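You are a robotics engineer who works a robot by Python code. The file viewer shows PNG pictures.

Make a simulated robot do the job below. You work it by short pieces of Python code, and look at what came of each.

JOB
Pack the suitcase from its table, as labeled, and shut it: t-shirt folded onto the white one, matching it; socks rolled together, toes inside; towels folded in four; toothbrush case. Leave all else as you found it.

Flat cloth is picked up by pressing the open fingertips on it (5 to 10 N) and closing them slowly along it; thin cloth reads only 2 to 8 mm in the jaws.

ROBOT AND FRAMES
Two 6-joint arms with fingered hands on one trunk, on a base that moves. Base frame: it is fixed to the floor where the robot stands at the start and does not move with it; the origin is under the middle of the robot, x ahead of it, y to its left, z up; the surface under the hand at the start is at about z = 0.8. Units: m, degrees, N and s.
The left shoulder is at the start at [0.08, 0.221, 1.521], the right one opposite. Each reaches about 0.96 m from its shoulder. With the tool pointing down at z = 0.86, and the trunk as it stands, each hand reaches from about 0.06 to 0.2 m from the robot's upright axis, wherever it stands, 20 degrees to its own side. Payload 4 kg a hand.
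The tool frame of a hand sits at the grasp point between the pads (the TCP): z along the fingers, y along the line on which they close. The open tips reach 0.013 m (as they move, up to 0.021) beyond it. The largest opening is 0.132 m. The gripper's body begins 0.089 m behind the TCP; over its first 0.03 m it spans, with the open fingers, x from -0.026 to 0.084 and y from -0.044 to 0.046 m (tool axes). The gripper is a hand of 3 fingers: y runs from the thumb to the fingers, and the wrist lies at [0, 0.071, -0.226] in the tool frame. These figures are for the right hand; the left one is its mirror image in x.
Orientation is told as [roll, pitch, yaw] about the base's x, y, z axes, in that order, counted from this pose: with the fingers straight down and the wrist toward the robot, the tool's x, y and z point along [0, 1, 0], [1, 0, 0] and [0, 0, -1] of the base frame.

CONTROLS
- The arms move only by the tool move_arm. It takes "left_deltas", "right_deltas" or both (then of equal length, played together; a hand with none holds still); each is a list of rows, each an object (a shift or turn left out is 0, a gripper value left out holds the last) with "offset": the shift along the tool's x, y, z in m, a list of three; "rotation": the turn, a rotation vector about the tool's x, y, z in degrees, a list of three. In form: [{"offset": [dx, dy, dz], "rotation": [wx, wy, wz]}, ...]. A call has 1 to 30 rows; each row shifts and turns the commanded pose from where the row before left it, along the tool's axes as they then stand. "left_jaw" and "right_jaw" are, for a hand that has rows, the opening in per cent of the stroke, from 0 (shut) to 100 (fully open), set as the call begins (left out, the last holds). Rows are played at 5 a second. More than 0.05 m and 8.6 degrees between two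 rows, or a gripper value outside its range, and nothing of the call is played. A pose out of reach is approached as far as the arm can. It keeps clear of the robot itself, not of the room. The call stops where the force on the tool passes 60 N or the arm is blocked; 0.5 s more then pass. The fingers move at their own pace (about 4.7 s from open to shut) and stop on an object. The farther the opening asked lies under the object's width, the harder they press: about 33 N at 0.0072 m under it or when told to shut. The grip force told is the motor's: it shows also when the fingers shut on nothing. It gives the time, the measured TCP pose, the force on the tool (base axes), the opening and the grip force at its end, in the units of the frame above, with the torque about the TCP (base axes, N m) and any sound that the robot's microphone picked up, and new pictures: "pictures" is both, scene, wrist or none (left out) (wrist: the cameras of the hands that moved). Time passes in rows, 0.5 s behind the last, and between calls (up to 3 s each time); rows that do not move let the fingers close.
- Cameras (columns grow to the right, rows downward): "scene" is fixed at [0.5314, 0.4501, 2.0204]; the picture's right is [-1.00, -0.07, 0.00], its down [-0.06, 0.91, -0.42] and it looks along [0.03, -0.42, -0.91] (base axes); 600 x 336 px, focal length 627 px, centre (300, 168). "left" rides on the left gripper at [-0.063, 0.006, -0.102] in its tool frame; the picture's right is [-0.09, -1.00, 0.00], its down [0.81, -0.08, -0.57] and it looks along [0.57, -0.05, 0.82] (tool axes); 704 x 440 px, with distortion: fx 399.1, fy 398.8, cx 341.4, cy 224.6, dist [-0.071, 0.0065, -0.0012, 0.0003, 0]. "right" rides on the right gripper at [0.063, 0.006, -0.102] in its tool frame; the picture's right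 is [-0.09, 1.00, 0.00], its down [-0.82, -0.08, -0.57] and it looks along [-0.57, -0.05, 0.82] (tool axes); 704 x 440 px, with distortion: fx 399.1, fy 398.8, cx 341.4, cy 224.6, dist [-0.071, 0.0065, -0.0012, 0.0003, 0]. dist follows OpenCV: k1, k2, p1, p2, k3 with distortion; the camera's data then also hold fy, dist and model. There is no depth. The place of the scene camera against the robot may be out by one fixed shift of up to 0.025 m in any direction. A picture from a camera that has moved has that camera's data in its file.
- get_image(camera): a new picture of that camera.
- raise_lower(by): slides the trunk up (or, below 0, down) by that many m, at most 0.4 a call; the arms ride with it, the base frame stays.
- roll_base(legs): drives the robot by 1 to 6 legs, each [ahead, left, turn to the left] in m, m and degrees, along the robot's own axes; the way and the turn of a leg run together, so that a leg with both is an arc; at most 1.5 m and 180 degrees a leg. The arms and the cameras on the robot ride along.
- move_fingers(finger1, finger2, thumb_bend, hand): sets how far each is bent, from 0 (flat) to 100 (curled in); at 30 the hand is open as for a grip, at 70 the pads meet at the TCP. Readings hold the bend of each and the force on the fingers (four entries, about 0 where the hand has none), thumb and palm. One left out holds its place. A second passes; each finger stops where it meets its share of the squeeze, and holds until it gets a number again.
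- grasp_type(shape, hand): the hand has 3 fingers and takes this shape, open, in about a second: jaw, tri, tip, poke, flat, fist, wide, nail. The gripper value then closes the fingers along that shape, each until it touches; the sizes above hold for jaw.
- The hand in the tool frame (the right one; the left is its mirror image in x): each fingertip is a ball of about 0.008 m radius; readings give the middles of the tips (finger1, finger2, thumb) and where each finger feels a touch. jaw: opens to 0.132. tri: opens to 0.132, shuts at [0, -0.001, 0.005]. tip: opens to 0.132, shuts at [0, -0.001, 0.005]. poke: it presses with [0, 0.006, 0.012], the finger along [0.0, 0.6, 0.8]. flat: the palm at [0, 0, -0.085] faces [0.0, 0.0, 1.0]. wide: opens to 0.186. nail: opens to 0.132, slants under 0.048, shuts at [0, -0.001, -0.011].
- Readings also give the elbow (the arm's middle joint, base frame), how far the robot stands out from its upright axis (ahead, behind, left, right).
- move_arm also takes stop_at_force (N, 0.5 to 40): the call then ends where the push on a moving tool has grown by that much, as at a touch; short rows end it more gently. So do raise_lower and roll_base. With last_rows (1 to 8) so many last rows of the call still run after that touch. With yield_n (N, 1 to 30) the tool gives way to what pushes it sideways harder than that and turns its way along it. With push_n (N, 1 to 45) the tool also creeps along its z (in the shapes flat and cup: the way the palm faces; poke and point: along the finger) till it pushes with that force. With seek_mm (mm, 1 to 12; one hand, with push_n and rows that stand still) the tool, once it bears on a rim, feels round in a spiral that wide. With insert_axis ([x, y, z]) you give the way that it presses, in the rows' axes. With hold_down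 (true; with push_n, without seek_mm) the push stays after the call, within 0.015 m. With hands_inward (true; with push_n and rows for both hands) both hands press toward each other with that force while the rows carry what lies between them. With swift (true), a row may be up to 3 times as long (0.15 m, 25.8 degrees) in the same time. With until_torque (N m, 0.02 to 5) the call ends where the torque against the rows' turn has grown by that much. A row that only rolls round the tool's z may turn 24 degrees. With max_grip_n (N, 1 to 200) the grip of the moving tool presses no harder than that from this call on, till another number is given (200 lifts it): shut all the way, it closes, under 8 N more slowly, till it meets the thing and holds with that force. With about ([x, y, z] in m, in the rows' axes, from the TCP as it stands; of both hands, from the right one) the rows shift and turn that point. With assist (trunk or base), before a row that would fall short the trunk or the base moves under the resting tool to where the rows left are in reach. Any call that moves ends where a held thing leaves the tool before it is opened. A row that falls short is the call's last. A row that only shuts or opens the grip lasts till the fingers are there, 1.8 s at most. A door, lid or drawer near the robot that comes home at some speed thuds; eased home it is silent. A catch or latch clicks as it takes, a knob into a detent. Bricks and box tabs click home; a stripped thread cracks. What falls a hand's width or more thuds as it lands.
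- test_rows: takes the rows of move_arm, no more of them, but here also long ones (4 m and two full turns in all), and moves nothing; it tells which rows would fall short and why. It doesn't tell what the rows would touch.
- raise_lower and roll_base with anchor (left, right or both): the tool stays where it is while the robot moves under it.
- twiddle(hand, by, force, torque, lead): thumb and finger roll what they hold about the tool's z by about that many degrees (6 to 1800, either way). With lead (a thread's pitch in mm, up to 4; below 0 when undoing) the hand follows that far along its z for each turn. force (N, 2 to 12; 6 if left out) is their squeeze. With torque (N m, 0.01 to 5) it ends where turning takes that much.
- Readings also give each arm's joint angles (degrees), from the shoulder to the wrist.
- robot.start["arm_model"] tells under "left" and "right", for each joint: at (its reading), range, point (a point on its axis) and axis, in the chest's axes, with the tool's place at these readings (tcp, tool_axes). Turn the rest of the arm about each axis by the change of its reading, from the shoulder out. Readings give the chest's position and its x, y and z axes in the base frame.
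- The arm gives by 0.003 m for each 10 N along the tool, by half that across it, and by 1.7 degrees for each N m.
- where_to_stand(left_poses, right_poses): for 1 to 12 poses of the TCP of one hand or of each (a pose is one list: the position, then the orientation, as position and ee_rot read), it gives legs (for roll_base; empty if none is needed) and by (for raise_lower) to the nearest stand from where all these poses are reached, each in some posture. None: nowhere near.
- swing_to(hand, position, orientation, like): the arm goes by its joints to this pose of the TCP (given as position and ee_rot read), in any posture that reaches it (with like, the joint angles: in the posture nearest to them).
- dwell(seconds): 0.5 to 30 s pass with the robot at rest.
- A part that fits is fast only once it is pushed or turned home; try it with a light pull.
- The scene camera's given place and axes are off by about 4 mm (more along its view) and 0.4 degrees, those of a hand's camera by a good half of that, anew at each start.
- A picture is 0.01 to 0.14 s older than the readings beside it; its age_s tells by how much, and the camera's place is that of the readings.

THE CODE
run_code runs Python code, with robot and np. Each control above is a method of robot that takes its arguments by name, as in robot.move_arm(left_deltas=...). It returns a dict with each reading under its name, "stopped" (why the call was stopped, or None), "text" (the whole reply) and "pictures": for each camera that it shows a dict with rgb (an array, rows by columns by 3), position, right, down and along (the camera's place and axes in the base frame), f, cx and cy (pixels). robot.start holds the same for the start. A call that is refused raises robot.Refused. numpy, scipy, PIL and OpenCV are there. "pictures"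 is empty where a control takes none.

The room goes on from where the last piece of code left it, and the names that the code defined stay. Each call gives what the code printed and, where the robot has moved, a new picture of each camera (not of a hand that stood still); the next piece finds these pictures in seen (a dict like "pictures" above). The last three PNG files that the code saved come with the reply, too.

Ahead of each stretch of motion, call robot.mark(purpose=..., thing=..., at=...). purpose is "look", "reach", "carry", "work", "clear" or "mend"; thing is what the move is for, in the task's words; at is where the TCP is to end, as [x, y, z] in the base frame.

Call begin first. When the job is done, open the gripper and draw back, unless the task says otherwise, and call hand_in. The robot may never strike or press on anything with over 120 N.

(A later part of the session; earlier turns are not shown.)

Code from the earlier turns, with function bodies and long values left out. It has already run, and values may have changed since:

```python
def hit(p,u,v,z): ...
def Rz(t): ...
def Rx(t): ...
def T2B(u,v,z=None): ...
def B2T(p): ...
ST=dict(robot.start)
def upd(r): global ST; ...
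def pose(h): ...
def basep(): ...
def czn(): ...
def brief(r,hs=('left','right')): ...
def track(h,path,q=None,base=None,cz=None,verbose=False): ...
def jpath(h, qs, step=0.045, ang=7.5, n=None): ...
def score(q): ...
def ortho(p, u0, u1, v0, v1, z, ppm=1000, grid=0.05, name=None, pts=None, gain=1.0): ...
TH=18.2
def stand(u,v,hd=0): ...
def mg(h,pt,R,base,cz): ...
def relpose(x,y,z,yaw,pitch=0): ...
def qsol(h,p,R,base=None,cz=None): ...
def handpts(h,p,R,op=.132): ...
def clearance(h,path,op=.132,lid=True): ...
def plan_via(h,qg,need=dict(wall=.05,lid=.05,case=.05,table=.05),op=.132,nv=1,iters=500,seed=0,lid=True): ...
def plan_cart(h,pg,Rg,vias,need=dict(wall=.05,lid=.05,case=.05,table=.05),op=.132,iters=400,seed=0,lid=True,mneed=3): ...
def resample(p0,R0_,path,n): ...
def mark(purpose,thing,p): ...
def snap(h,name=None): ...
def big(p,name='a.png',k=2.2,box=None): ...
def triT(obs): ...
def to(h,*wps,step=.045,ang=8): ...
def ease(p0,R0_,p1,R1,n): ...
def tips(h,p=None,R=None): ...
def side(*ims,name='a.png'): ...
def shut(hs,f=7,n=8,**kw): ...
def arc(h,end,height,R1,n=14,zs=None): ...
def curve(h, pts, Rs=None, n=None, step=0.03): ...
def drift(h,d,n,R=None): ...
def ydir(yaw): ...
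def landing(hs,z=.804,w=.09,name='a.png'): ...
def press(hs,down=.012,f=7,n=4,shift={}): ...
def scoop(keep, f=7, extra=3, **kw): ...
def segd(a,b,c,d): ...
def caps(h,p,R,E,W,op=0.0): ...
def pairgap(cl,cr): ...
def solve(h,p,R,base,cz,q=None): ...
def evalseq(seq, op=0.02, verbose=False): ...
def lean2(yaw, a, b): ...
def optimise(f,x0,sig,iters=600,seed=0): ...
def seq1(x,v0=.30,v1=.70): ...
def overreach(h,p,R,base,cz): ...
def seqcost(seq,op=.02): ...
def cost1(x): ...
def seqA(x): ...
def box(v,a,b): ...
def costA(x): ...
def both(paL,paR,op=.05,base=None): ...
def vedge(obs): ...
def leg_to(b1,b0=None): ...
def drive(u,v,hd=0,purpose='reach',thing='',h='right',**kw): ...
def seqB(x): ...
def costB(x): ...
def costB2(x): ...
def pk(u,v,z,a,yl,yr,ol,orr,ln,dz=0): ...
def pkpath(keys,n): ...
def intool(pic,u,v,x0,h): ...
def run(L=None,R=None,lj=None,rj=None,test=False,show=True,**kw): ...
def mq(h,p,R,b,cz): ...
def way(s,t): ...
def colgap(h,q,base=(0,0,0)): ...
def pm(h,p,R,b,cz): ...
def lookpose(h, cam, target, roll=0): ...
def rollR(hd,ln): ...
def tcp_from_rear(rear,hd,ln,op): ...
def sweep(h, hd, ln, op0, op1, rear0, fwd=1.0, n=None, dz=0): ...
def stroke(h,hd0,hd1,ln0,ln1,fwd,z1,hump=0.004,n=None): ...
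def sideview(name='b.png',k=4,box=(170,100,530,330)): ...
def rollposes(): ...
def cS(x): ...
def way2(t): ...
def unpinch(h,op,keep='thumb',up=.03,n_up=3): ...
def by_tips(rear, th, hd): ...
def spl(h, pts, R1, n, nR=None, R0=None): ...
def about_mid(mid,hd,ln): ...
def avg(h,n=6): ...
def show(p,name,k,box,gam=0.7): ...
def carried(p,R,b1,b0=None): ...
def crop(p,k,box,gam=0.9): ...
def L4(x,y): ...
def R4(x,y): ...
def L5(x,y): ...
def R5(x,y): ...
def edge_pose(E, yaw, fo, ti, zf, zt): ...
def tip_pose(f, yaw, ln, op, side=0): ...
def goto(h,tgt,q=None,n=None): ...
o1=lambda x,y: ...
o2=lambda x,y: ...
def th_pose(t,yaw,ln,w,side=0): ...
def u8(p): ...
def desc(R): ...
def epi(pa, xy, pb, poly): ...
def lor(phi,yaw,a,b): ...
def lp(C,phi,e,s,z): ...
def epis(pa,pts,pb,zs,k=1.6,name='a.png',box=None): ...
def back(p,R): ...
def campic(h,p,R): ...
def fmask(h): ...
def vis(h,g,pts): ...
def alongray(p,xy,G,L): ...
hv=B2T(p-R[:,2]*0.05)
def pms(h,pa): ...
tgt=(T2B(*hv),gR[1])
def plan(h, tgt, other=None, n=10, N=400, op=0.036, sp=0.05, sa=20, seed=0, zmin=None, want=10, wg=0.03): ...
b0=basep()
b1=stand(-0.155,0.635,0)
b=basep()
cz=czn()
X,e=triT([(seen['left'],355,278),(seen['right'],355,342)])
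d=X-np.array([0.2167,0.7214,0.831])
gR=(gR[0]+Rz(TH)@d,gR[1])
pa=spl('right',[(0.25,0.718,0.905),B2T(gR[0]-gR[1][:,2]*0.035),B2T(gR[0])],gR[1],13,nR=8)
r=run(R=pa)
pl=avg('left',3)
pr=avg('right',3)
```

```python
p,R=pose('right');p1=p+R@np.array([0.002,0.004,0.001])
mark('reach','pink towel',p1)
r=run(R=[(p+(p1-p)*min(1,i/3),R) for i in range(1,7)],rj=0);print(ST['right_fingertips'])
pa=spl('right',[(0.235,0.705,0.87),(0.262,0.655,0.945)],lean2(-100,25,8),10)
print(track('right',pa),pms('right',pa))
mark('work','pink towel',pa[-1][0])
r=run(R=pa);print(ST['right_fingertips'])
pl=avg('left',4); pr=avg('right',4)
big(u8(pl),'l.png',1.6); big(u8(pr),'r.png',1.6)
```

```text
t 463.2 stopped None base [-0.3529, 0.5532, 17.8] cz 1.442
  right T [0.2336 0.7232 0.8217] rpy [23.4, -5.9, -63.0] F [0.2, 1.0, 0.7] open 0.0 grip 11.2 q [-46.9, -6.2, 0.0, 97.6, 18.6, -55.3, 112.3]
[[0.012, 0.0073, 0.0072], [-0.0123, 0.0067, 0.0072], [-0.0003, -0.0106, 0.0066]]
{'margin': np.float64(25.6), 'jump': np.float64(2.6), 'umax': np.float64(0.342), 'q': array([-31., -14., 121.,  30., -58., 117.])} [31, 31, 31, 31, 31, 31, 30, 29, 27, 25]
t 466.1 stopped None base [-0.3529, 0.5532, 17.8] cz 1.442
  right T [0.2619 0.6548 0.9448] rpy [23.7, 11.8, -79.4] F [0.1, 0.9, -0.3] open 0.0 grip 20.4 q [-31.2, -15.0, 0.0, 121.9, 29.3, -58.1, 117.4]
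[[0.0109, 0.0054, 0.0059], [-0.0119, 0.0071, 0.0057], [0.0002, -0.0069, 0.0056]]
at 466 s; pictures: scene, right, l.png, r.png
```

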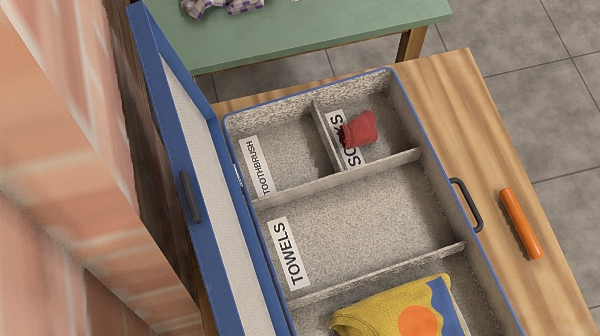

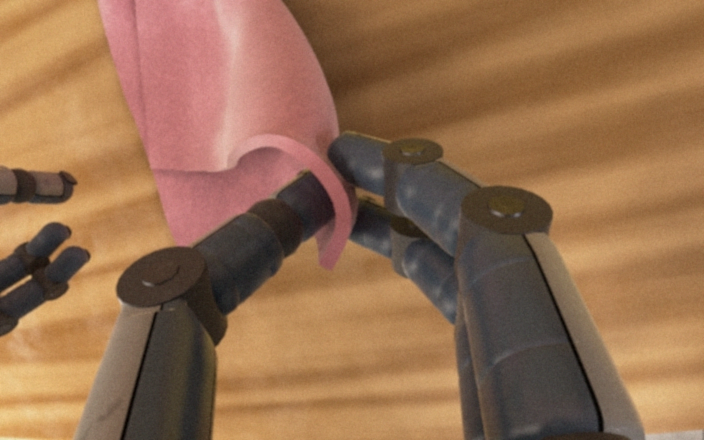

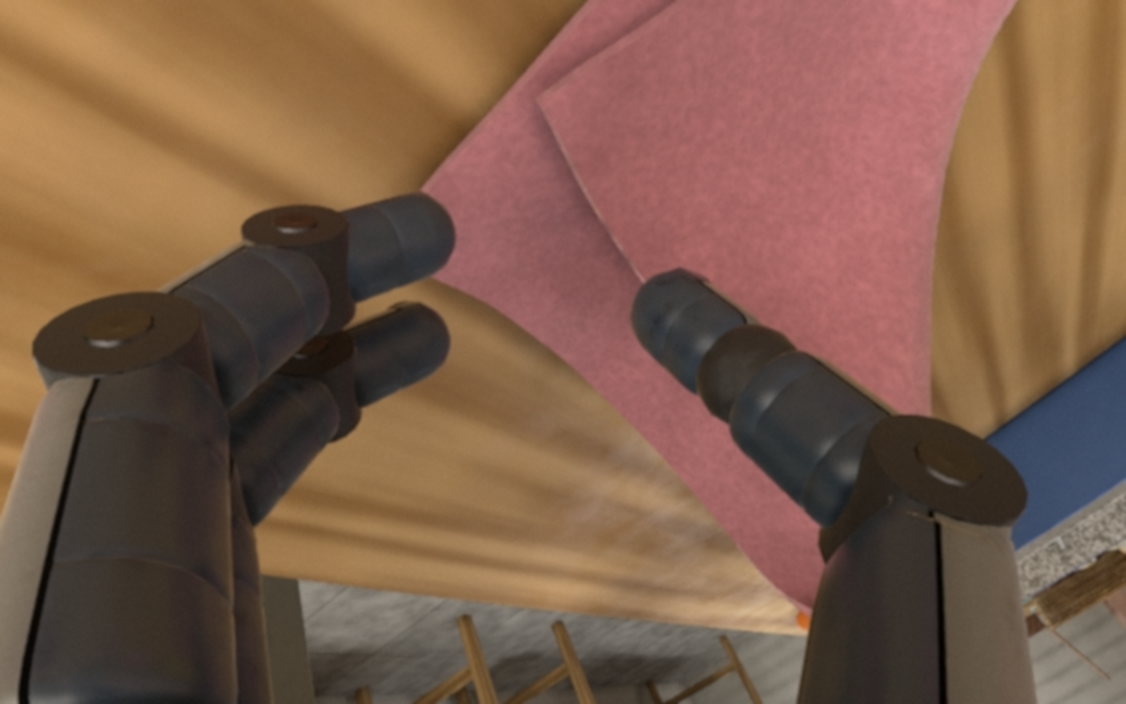

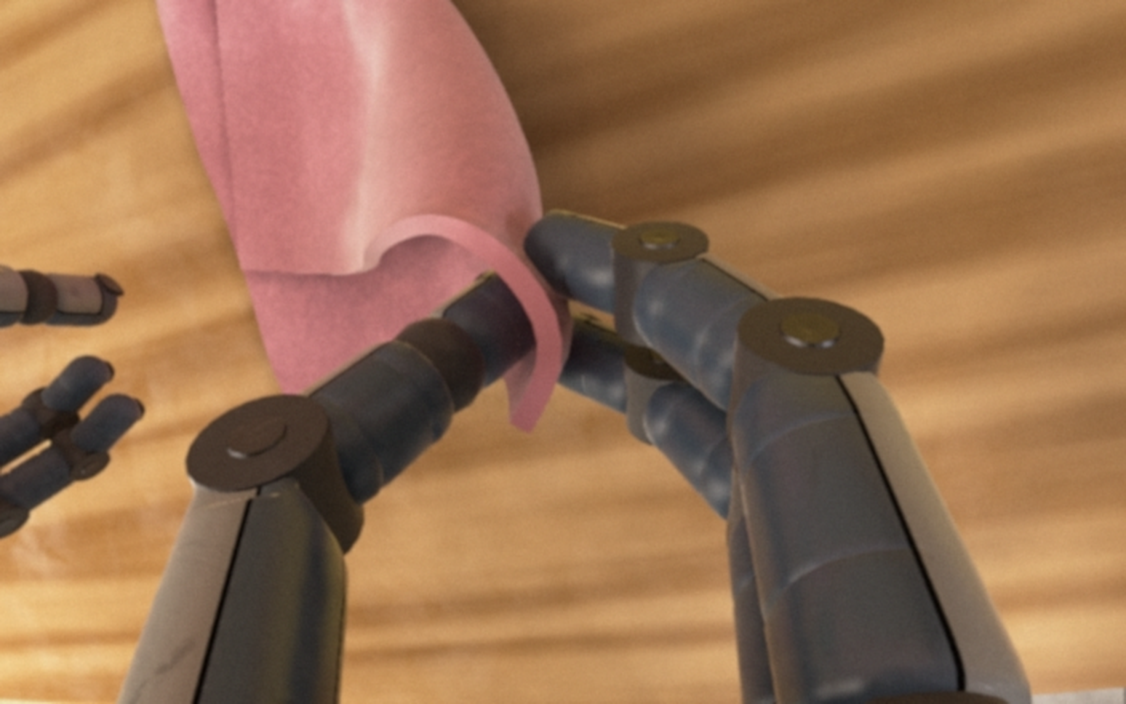

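```python
for xy in[(580,3),(500,98),(425,187),(440,280),(500,315),(570,365),(537,97),(635,275)]:
    print(xy,[B2T(hit(pl,xy[0]/1.6,xy[1]/1.6,z)).round(3).tolist() for z in(0.805,0.815)])
print(triT([(pl,537/1.6,97/1.6),(pr,243/1.6,270/1.6)]))
side(ortho(u8(pl),0.18,0.42,0.70,0.90,0.805,ppm=3000,grid=0.02),ortho(u8(pr),0.18,0.42,0.70,0.90,0.805,ppm=3000,grid=0.02),name='a.png')
```

```text
(580, 3) [[0.324, 0.84, 0.805], [0.323, 0.845, 0.815]]
(500, 98) [[0.292, 0.837, 0.805], [0.293, 0.843, 0.815]]
(425, 187) [[0.259, 0.834, 0.805], [0.262, 0.84, 0.815]]
(440, 280) [[0.237, 0.807, 0.805], [0.241, 0.814, 0.815]]
(500, 315) [[0.238, 0.776, 0.805], [0.242, 0.786, 0.815]]
(570, 365) [[0.236, 0.728, 0.805], [0.24, 0.74, 0.815]]
(537, 97) [[0.3, 0.829, 0.805], [0.3, 0.835, 0.815]]
(635, 275) [[0.282, 0.744, 0.805], [0.283, 0.756, 0.815]]
(array([0.299 , 0.8309, 0.8081]), [0.0009, 0.0009])
at 466 s; pictures: a.png
```

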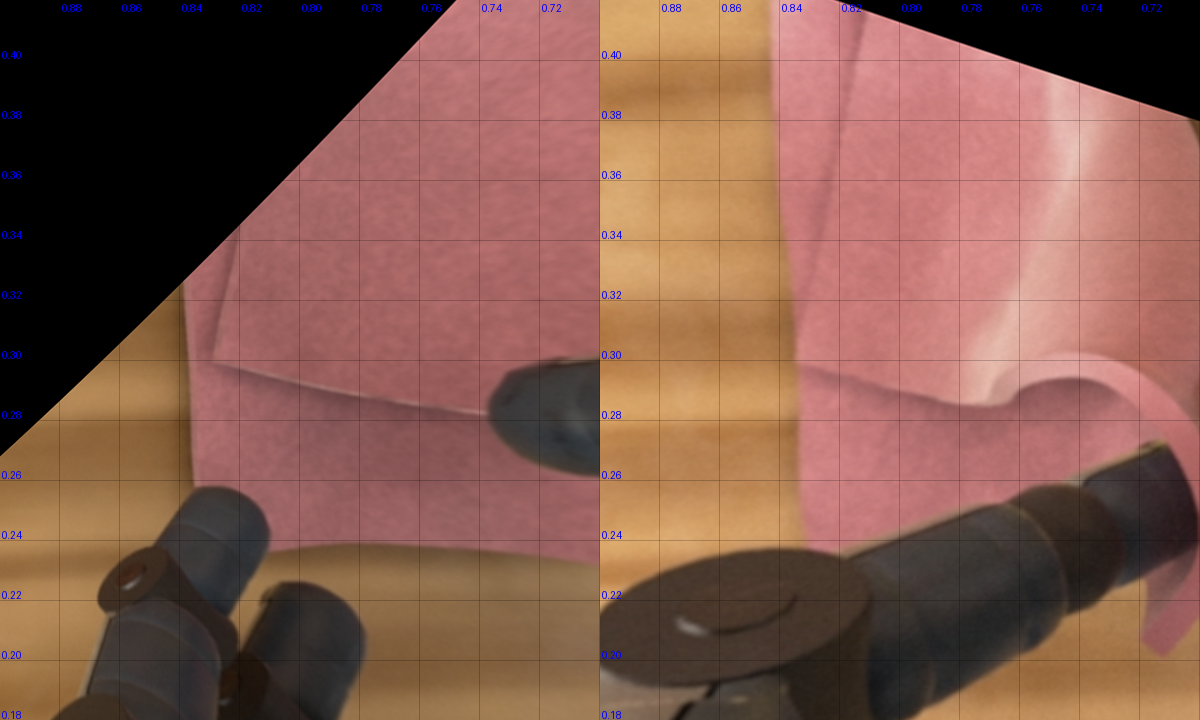

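```python
tipP=np.array([0.2335,0.831]);yaw=136
t=np.array([*(tipP-ydir(yaw)*0.036),0.8122]);f=np.array([*(tipP+ydir(yaw)*0.0135),0.8083])
g=by_tips(f,t,yaw+180);q=B2T(g[0])
pa=spl('left',[q+[0.002,0.003,0.02],q],g[1],8,nR=6)
print(track('left',pa),pms('left',pa),both(pa,[pose('right')]*8,0.034))
mark('reach','pink towel',g[0])
r=run(L=pa);print(tips('left'))
pl=avg('left',3); pr=avg('right',3)
side(crop(pl,2.4,(180,60,520,300)),crop(pr,2.4,(60,120,300,360)),name='a.png')
```

```text
{'margin': np.float64(35.8), 'jump': np.float64(4.6), 'umax': np.float64(0.348), 'q': array([  7., -18., 108.,  37., -63., 120.])} [14, 11, 9, 9, 9, 11, 11, 11] [0.115, 0.111, 0.105, 0.097, 0.087, 0.077, 0.078, 0.078]
t 468.3 stopped None base [-0.3529, 0.5532, 17.8] cz 1.4421
  left T [0.2408 0.8234 0.8163] rpy [-0.1, 4.5, 154.2] F [-1.6, 1.1, 3.9] open 0.0338 grip 0.0 q [6.9, -18.8, 0.0, 108.6, 37.1, -63.2, 120.4]
[[0.2315 0.8492 0.8089]
 [0.2145 0.8323 0.8083]
 [0.2593 0.8048 0.8148]]
at 468 s; pictures: scene, left, a.png
```

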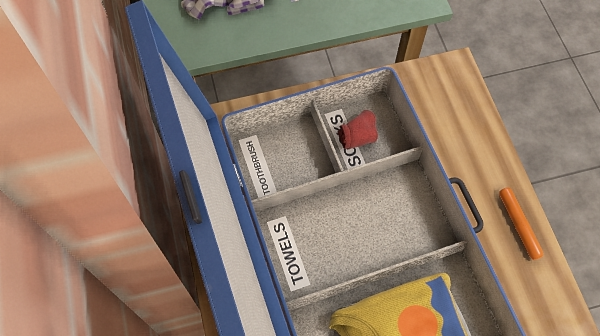

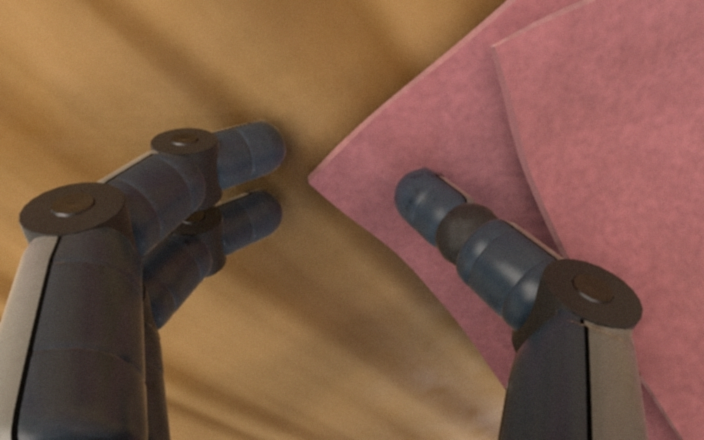

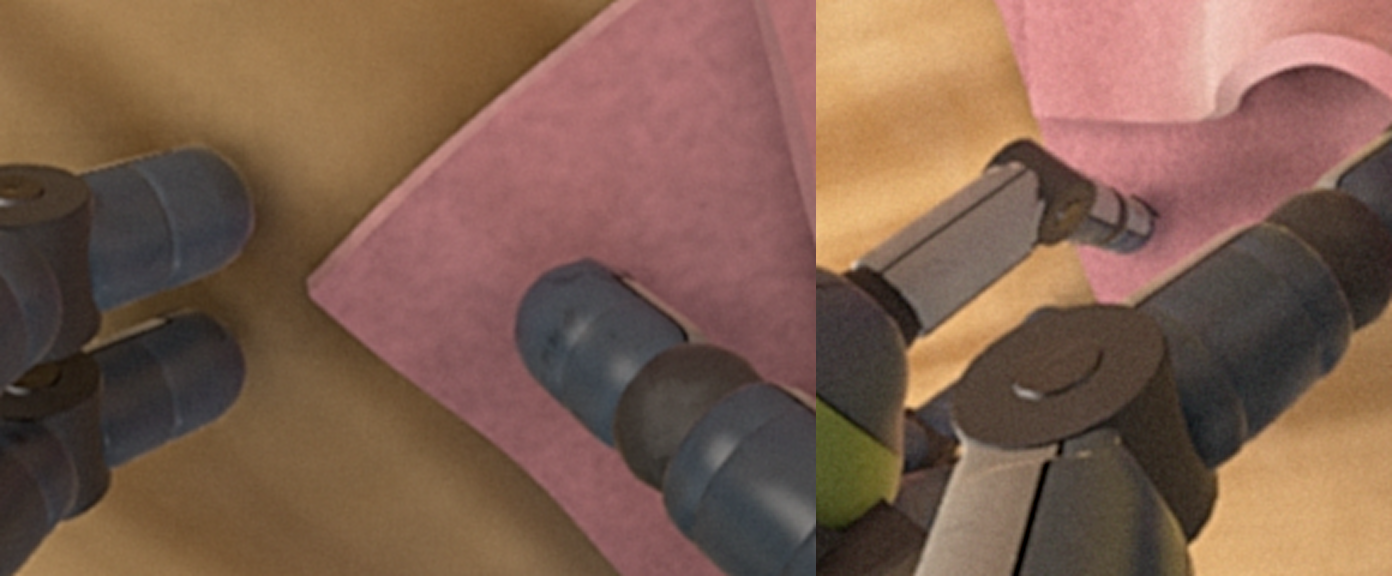

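```python
def pinch_path(t,yaw,d0,zt=0.8112,zf=0.8081,d1=0.018,n_end=2,dz0=-0.0022):
    n=int(np.ceil((d0-d1)/0.0056));out=[]
    for i in range(1,n+1):
        d=max(d1,d0-0.0056*i);s=i/n
        out.append(by_tips([*(np.array(t[:2])+ydir(yaw)*d),zf],[t[0],t[1],zt+dz0*(1-s)],yaw+180))
    return out+[out[-1]]*n_end
pa=pinch_path((0.2598,0.8060),136,0.0515)
print(track('left',pa),pms('left',pa))
mark('reach','pink towel',pa[-1][0])
r=run(L=pa,lj=0);print(ST['left_fingertips'],tips('left'))
pl=avg('left',3); pr=avg('right',3)
side(crop(pl,2.4,(180,60,520,300)),crop(pr,2.4,(60,120,300,360)),name='a.png')
```

```text
{'margin': np.float64(39.7), 'jump': np.float64(4.2), 'umax': np.float64(0.333), 'q': array([  7., -18., 106.,  43., -60., 116.])} [13, 13, 13, 13, 12, 10, 10, 10]
t 470.5 stopped None base [-0.3529, 0.5532, 17.8] cz 1.442
  left T [0.2533 0.8133 0.8157] rpy [0.0, 9.8, 154.2] F [-0.5, 0.8, 6.1] open 0.0 grip 20.3 q [7.8, -18.8, 0.0, 107.0, 43.5, -60.1, 115.9]
[[-0.0117, 0.0015, 0.0061], [0.0114, 0.0026, 0.0046], [0.0001, -0.0036, 0.0043]] [[0.2611 0.822  0.8094]
 [0.2441 0.8063 0.8107]
 [0.2563 0.8102 0.8121]]
at 471 s; pictures: scene, left, a.png
```

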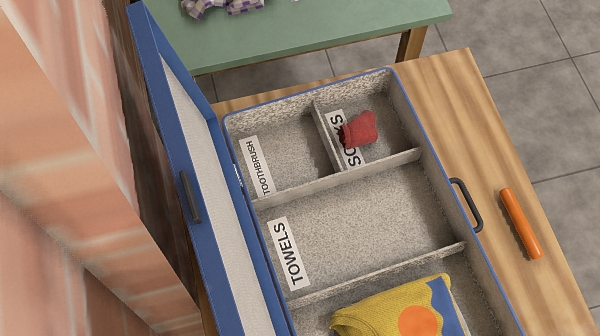

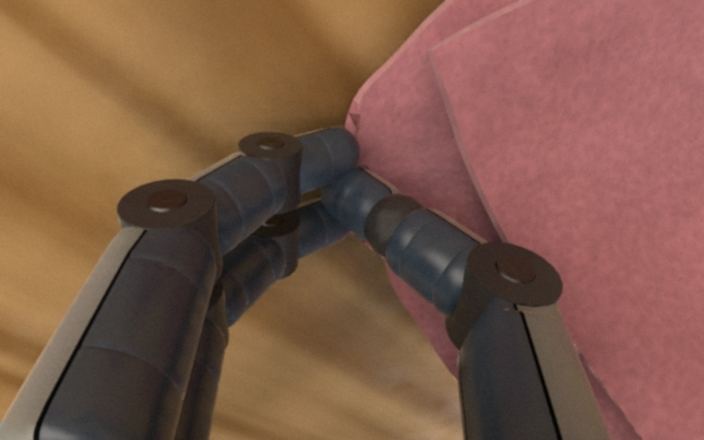

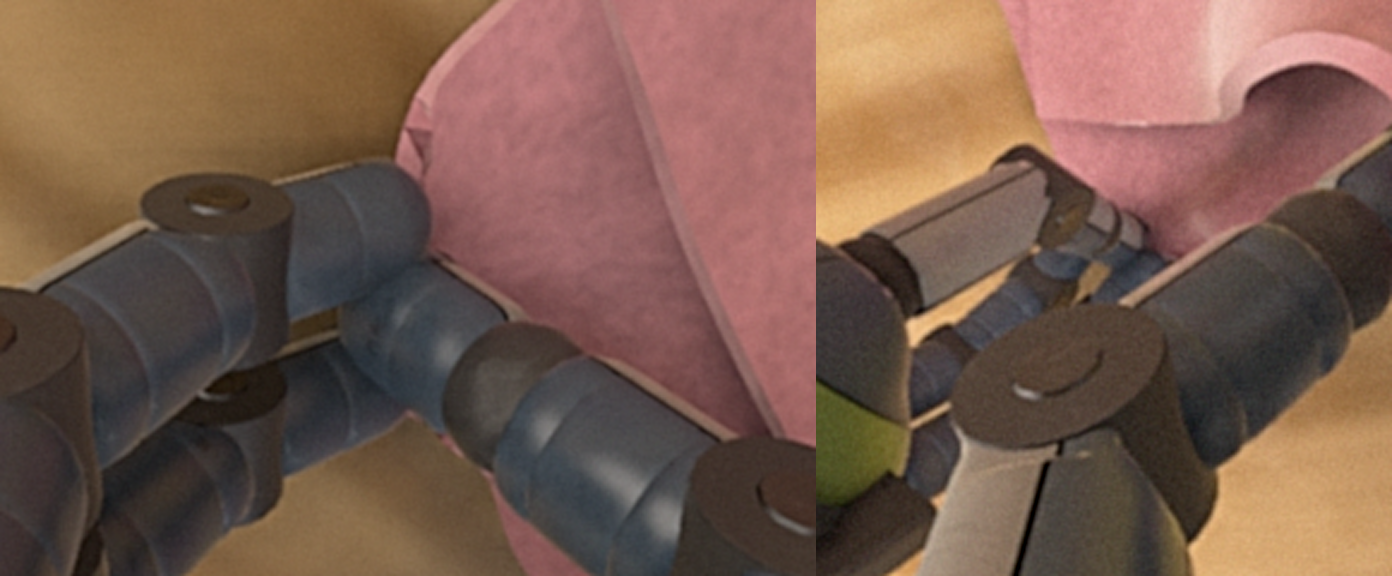

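```python
pa=drift('left',(-0.004,0.006,0.032),4)
mark('carry','pink towel',pa[-1][0])
r=run(L=pa);print(ST['left_fingertips'])
pl=avg('left',3); pr=avg('right',3)
side(crop(pl,2.4,(180,40,520,300)),crop(pr,2.4,(60,120,300,360)),name='a.png')
```

```text
t 472.9 stopped None base [-0.3529, 0.5532, 17.8] cz 1.442
  left T [0.2493 0.8175 0.8462] rpy [0.0, 9.8, 154.1] F [-0.8, 0.5, -0.5] open 0.0 grip 2.9 q [8.9, -19.7, 0.0, 112.9, 42.1, -64.5, 118.8]
[[-0.0124, 0.0039, 0.0054], [0.0122, 0.0042, 0.0044], [-0.0001, -0.0059, 0.0043]]
at 475 s; pictures: scene, left, a.png
```

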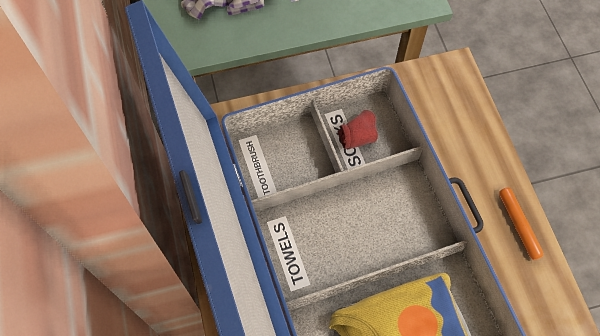

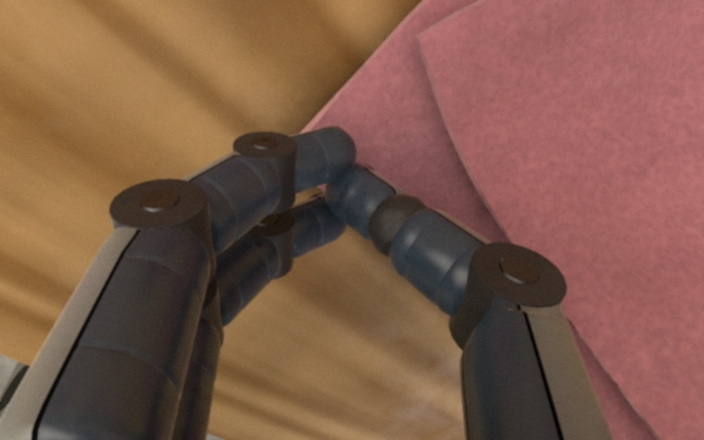

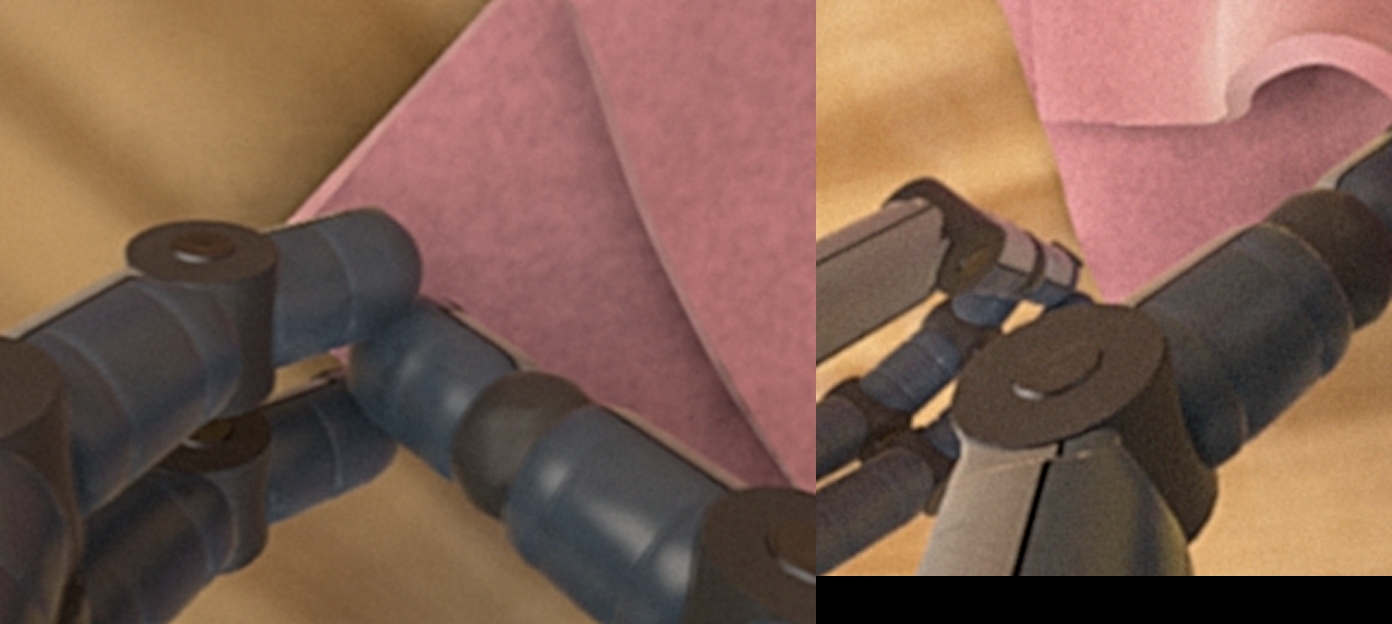

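```python
yaw=106
f=np.array([0.2525,0.8165,0.8135]);t=np.array([*(f[:2]-ydir(yaw)*0.052),0.8125])
g=by_tips(f,t,yaw+180);q=B2T(g[0])
pa=spl('left',[q+[-0.003,0.008,0.028],q+[0,0.001,0.016],q+[0,0,0.002]],g[1],8,nR=6)
print(track('left',pa),pms('left',pa),both(pa,[pose('right')]*8,0.036))
mark('mend','pink towel',g[0])
r=run(L=pa,lj=27);print(tips('left'))
r=press(['left'],down=0.003,f=7,n=3);print(tips('left'))
pl=avg('left',3); pr=avg('right',3)
side(crop(pl,2.4,(180,40,520,300)),crop(pr,2.4,(60,120,300,360)),name='a.png')
```

```text
{'margin': np.float64(31.0), 'jump': np.float64(3.7), 'umax': np.float64(0.34), 'q': array([  0.,  -9., 102.,  37., -83., 105.])} [12, 14, 17, 20, 23, 25, 26, 26] [0.068, 0.058, 0.05, 0.043, 0.037, 0.033, 0.034, 0.035]
t 477.1 stopped None base [-0.3529, 0.5532, 17.8] cz 1.442
  left T [0.2598 0.7919 0.8196] rpy [0.3, -0.9, 124.1] F [0.4, 0.8, 0.1] open 0.0344 grip 0.1 q [0.6, -9.3, 0.0, 102.5, 37.7, -82.8, 104.4]
[[0.2644 0.8204 0.814 ]
 [0.2407 0.8135 0.814 ]
 [0.2666 0.7662 0.8149]]
t 478.1 stopped None base [-0.3529, 0.5532, 17.8] cz 1.4421
  left T [0.2597 0.7917 0.8168] rpy [0.1, -0.8, 124.1] F [-0.7, 0.7, 7.8] open 0.036 grip 0.0 q [0.7, -9.3, 0.0, 101.9, 37.9, -82.2, 104.0]
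[[0.2639 0.8197 0.8121]
 [0.2412 0.8134 0.8119]
 [0.2664 0.766  0.8121]]
at 478 s; pictures: scene, left, a.png
```

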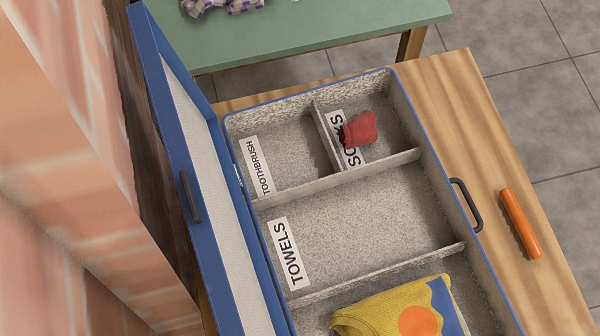

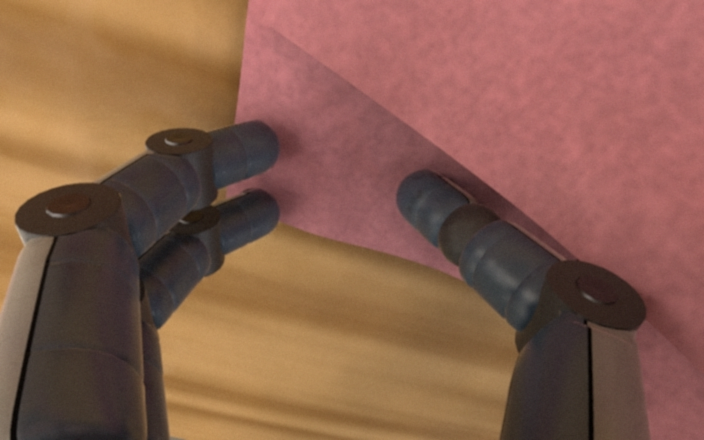

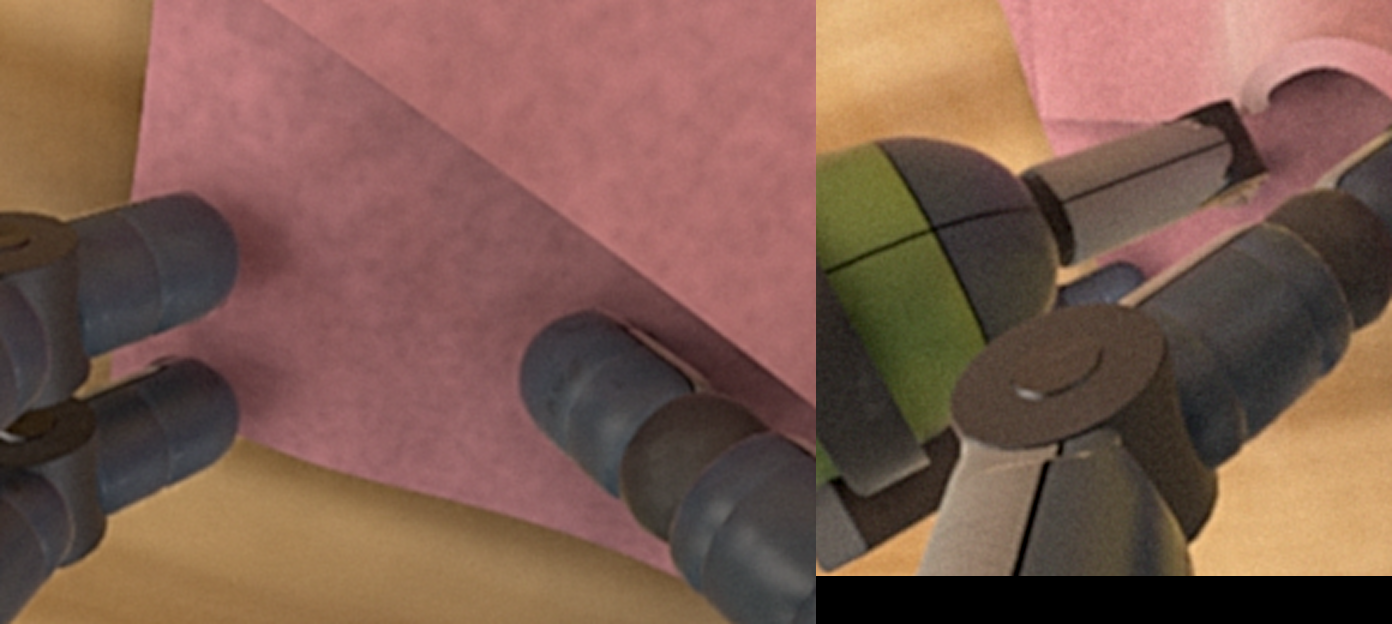

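```python
mark('reach','pink towel',pose('left')[0])
r=scoop({'left':None},f=7,extra=2)
pl=avg('left',3); pr=avg('right',3)
side(crop(pl,2.4,(180,40,520,300)),crop(pr,2.4,(60,120,300,360)),name='a.png')
```

```text
t 481.9 stopped None base [-0.3529, 0.5532, 17.8] cz 1.442
  left T [0.26   0.7918 0.817 ] rpy [0.0, -0.8, 124.1] F [1.5, 0.3, 6.2] open 0.0 grip 19.7 q [0.6, -9.3, 0.0, 102.0, 37.8, -82.2, 104.0]
   [[-0.012, 0.0066, 0.0052], [0.012, 0.008, 0.0052], [0.0001, -0.0098, 0.0037]]
at 482 s; pictures: scene, left, a.png
```

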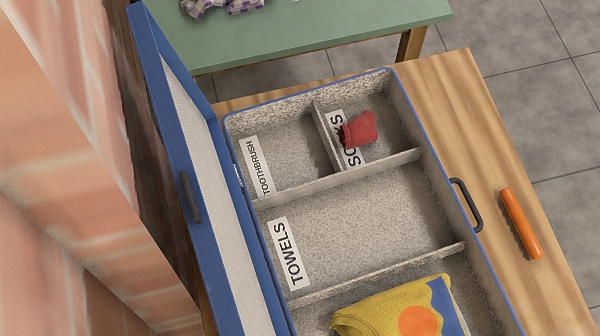

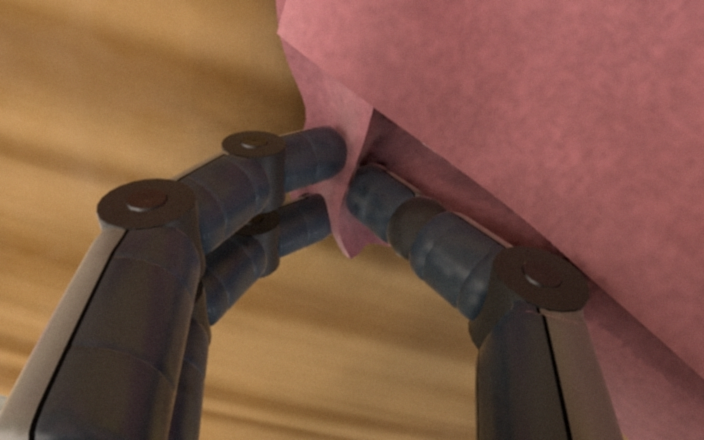

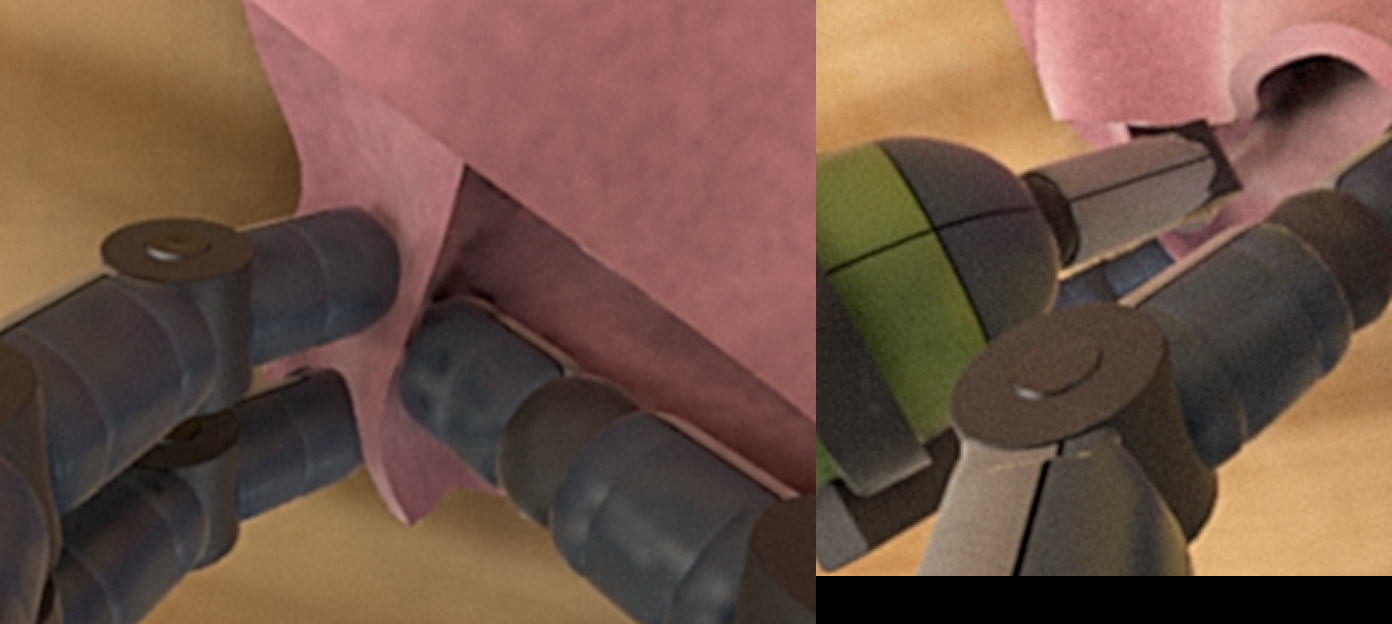

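```python
for czz in(1.442,1.52):
  for u in(0.30,0.34):
    for a in(15,25,35):
        print(czz,u,a,'L',[int(pm('left',T2B(u,0.69,1.125),lean2(y,a,-8),b,czz)) for y in(100,115,130)],'R',[int(pm('right',T2B(u,0.475,1.125),lean2(-y,a,8),b,czz)) for y in(90,105,120)])
for u,z,a in[(0.45,1.0,20),(0.58,0.87,15),(0.48,0.96,15),(0.33,0.825,10)]:
    print(u,z,[(int(pm('left',T2B(u,0.69,z),lean2(110,a,-8),b,c_)),int(pm('right',T2B(u,0.475,z),lean2(-105,a,8),b,c_))) for c_ in(1.442,1.48,1.52)])
```

```text
1.442 0.3 15 L [10, 8, 6] R [-2, 5, 7]
1.442 0.3 25 L [6, 4, 3] R [4, 5, 3]
1.442 0.3 35 L [3, 2, 1] R [3, 2, 0]
1.442 0.34 15 L [12, 15, 13] R [-1, 7, 13]
1.442 0.34 25 L [12, 10, 9] R [5, 11, 9]
1.442 0.34 35 L [9, 7, 7] R [9, 8, 6]
1.52 0.3 15 L [17, 15, 13] R [5, 14, 13]
1.52 0.3 25 L [13, 12, 11] R [13, 12, 10]
1.52 0.3 35 L [11, 10, 10] R [11, 10, 9]
1.52 0.34 15 L [22, 21, 19] R [6, 15, 19]
1.52 0.34 25 L [19, 17, 16] R [14, 18, 16]
1.52 0.34 35 L [16, 16, 15] R [17, 16, 15]
0.45 1.0 [(40, 28), (45, 32), (45, 37)]
0.58 0.87 [(12, 10), (0, -2), (-40, -41)]
0.48 0.96 [(42, 30), (46, 34), (51, 39)]
0.33 0.825 [(33, 34), (34, 35), (35, 37)]
at 482 s; pictures: none, as the robot has not moved
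```

```python
RL=lean2(112,20,-8);RR=lean2(-108,20,8)
paL=spl('left',[(0.265,0.80,0.87),(0.295,0.755,1.01),(0.33,0.69,1.125)],RL,14)
paR=spl('right',[(0.268,0.63,0.975),(0.295,0.555,1.055),(0.33,0.48,1.125)],RR,14)
print(pms('left',paL),pms('right',paR),both(paL,paR,0.0))
print([round(float(np.linalg.norm(a[0]-b_[0])),3) for a,b_ in zip(paL,paR)])
assert min(pms('left',paL)+pms('right',paR))>4
mark('carry','pink towel',paL[-1][0])
r=run(L=paL,R=paR)
print(ST['left_fingertips'],ST['right_fingertips'])
pl=snap('left'); pr=snap('right')
big(u8(pl),'l.png',1.6); big(u8(pr),'r.png',1.6)
```

```text
[24, 23, 22, 21, 22, 23, 22, 20, 17, 15, 14, 13, 12, 11] [24, 22, 20, 19, 17, 15, 13, 12, 11, 10, 10, 10, 11, 11] [0.064, 0.076, 0.087, 0.096, 0.102, 0.108, 0.115, 0.12, 0.124, 0.124, 0.125, 0.126, 0.127, 0.128]
[0.192, 0.196, 0.2, 0.203, 0.204, 0.205, 0.206, 0.207, 0.207, 0.207, 0.208, 0.209, 0.209, 0.21]
t 485.4 stopped None base [-0.3529, 0.5532, 17.8] cz 1.442
  left T [0.3302 0.6881 1.1214] rpy [-15.5, 14.5, 128.3] F [-0.5, -1.2, -1.1] open 0.0 grip 19.8 q [-12.8, 5.3, 0.0, 135.9, 34.1, -92.6, 136.8]
  right T [0.3309 0.4798 1.1248] rpy [16.8, 13.4, -87.4] F [-0.3, 2.0, -0.1] open 0.0 grip 19.5 q [5.0, 6.2, 0.0, 135.8, 49.8, -103.0, 125.3]
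[[-0.012, 0.0066, 0.0052], [0.012, 0.008, 0.0052], [0.0001, -0.0098, 0.0037]] [[0.0109, 0.0054, 0.0059], [-0.0119, 0.0071, 0.0057], [0.0002, -0.0069, 0.0056]]
at 486 s; pictures: scene, right, left, l.png, r.png
```

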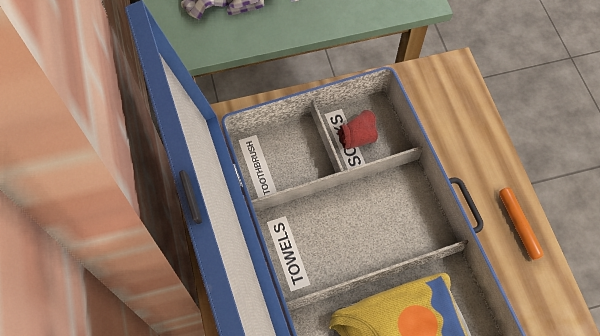

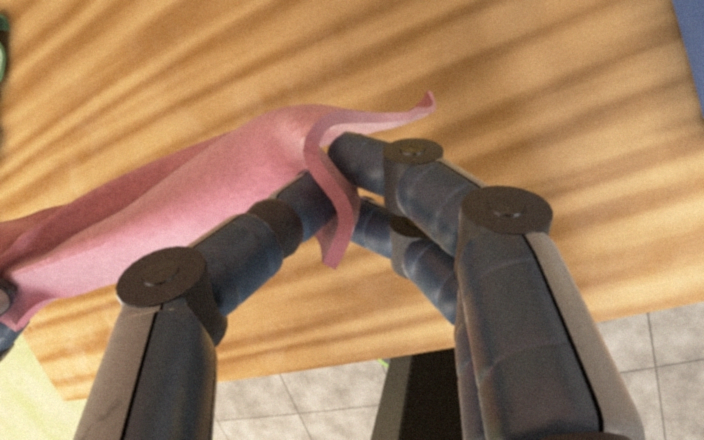

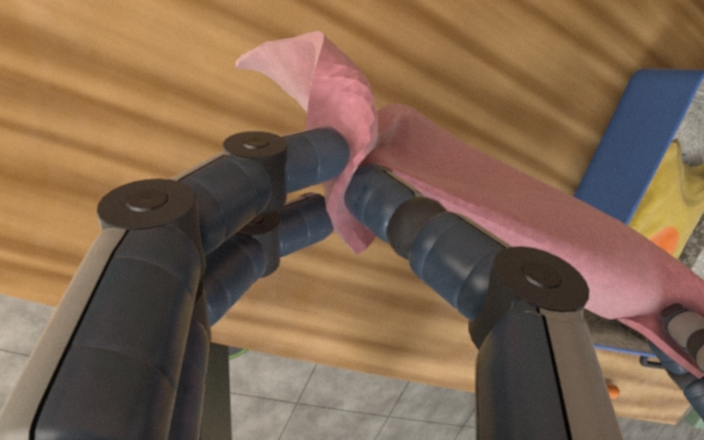

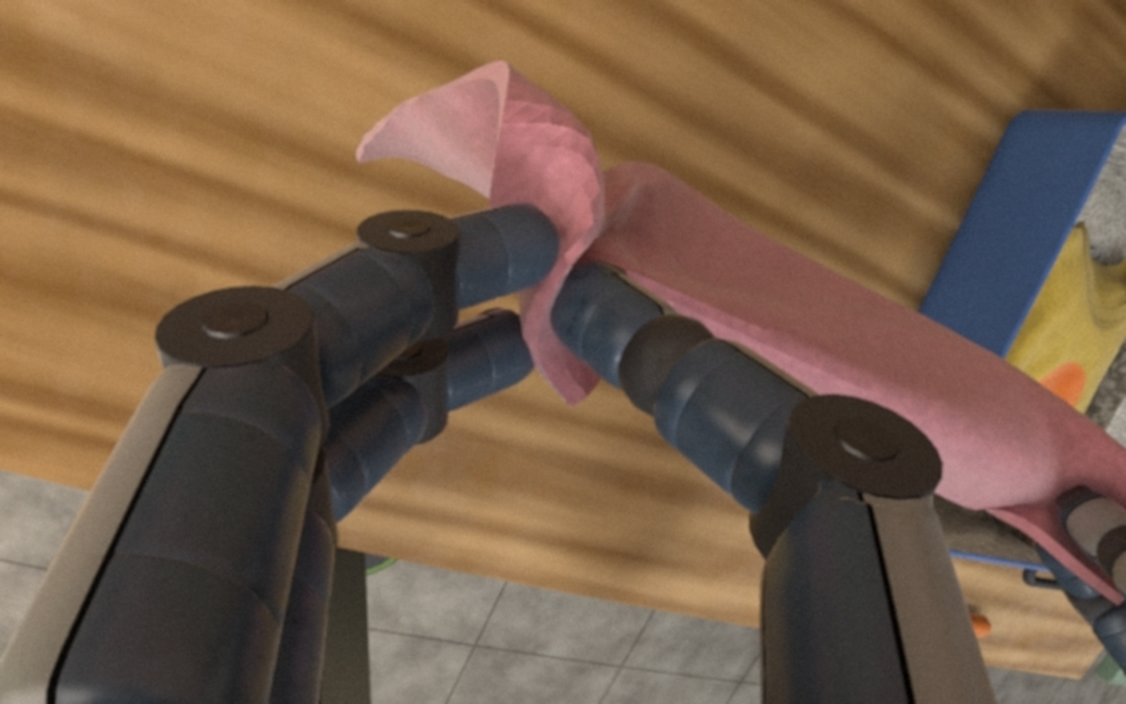

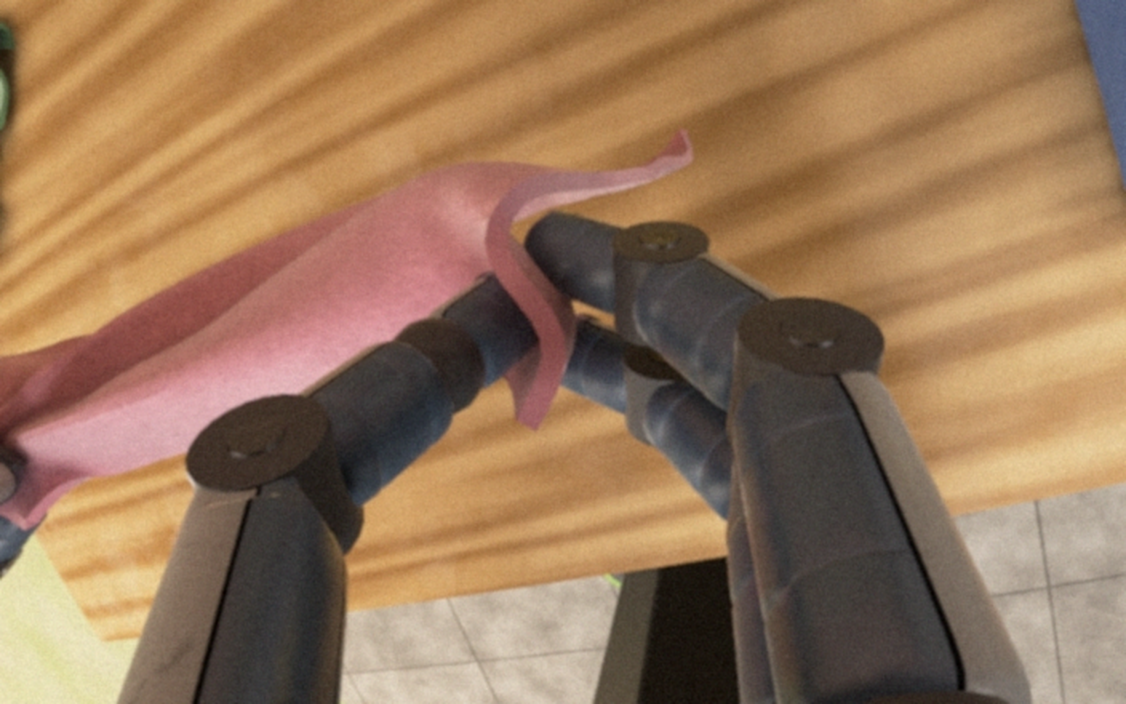

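```python
pl=snap('left'); pr=snap('right')
big(u8(pl),'l.png',1.6); big(u8(pr),'r.png',1.6)
for z in(0.83,0.85,0.87,0.89): print(z,B2T(hit(pl,360/1.6,155/1.6,z)).round(3),B2T(hit(pr,687/1.6,135/1.6,z)).round(3))
```

```text
0.83 [0.333 0.722 0.83 ] [0.36 0.46 0.83]
0.85 [0.333 0.722 0.85 ] [0.359 0.459 0.85 ]
0.87 [0.334 0.723 0.87 ] [0.359 0.458 0.87 ]
0.89 [0.335 0.723 0.89 ] [0.359 0.457 0.89 ]
at 489 s; pictures: l.png, r.png
```

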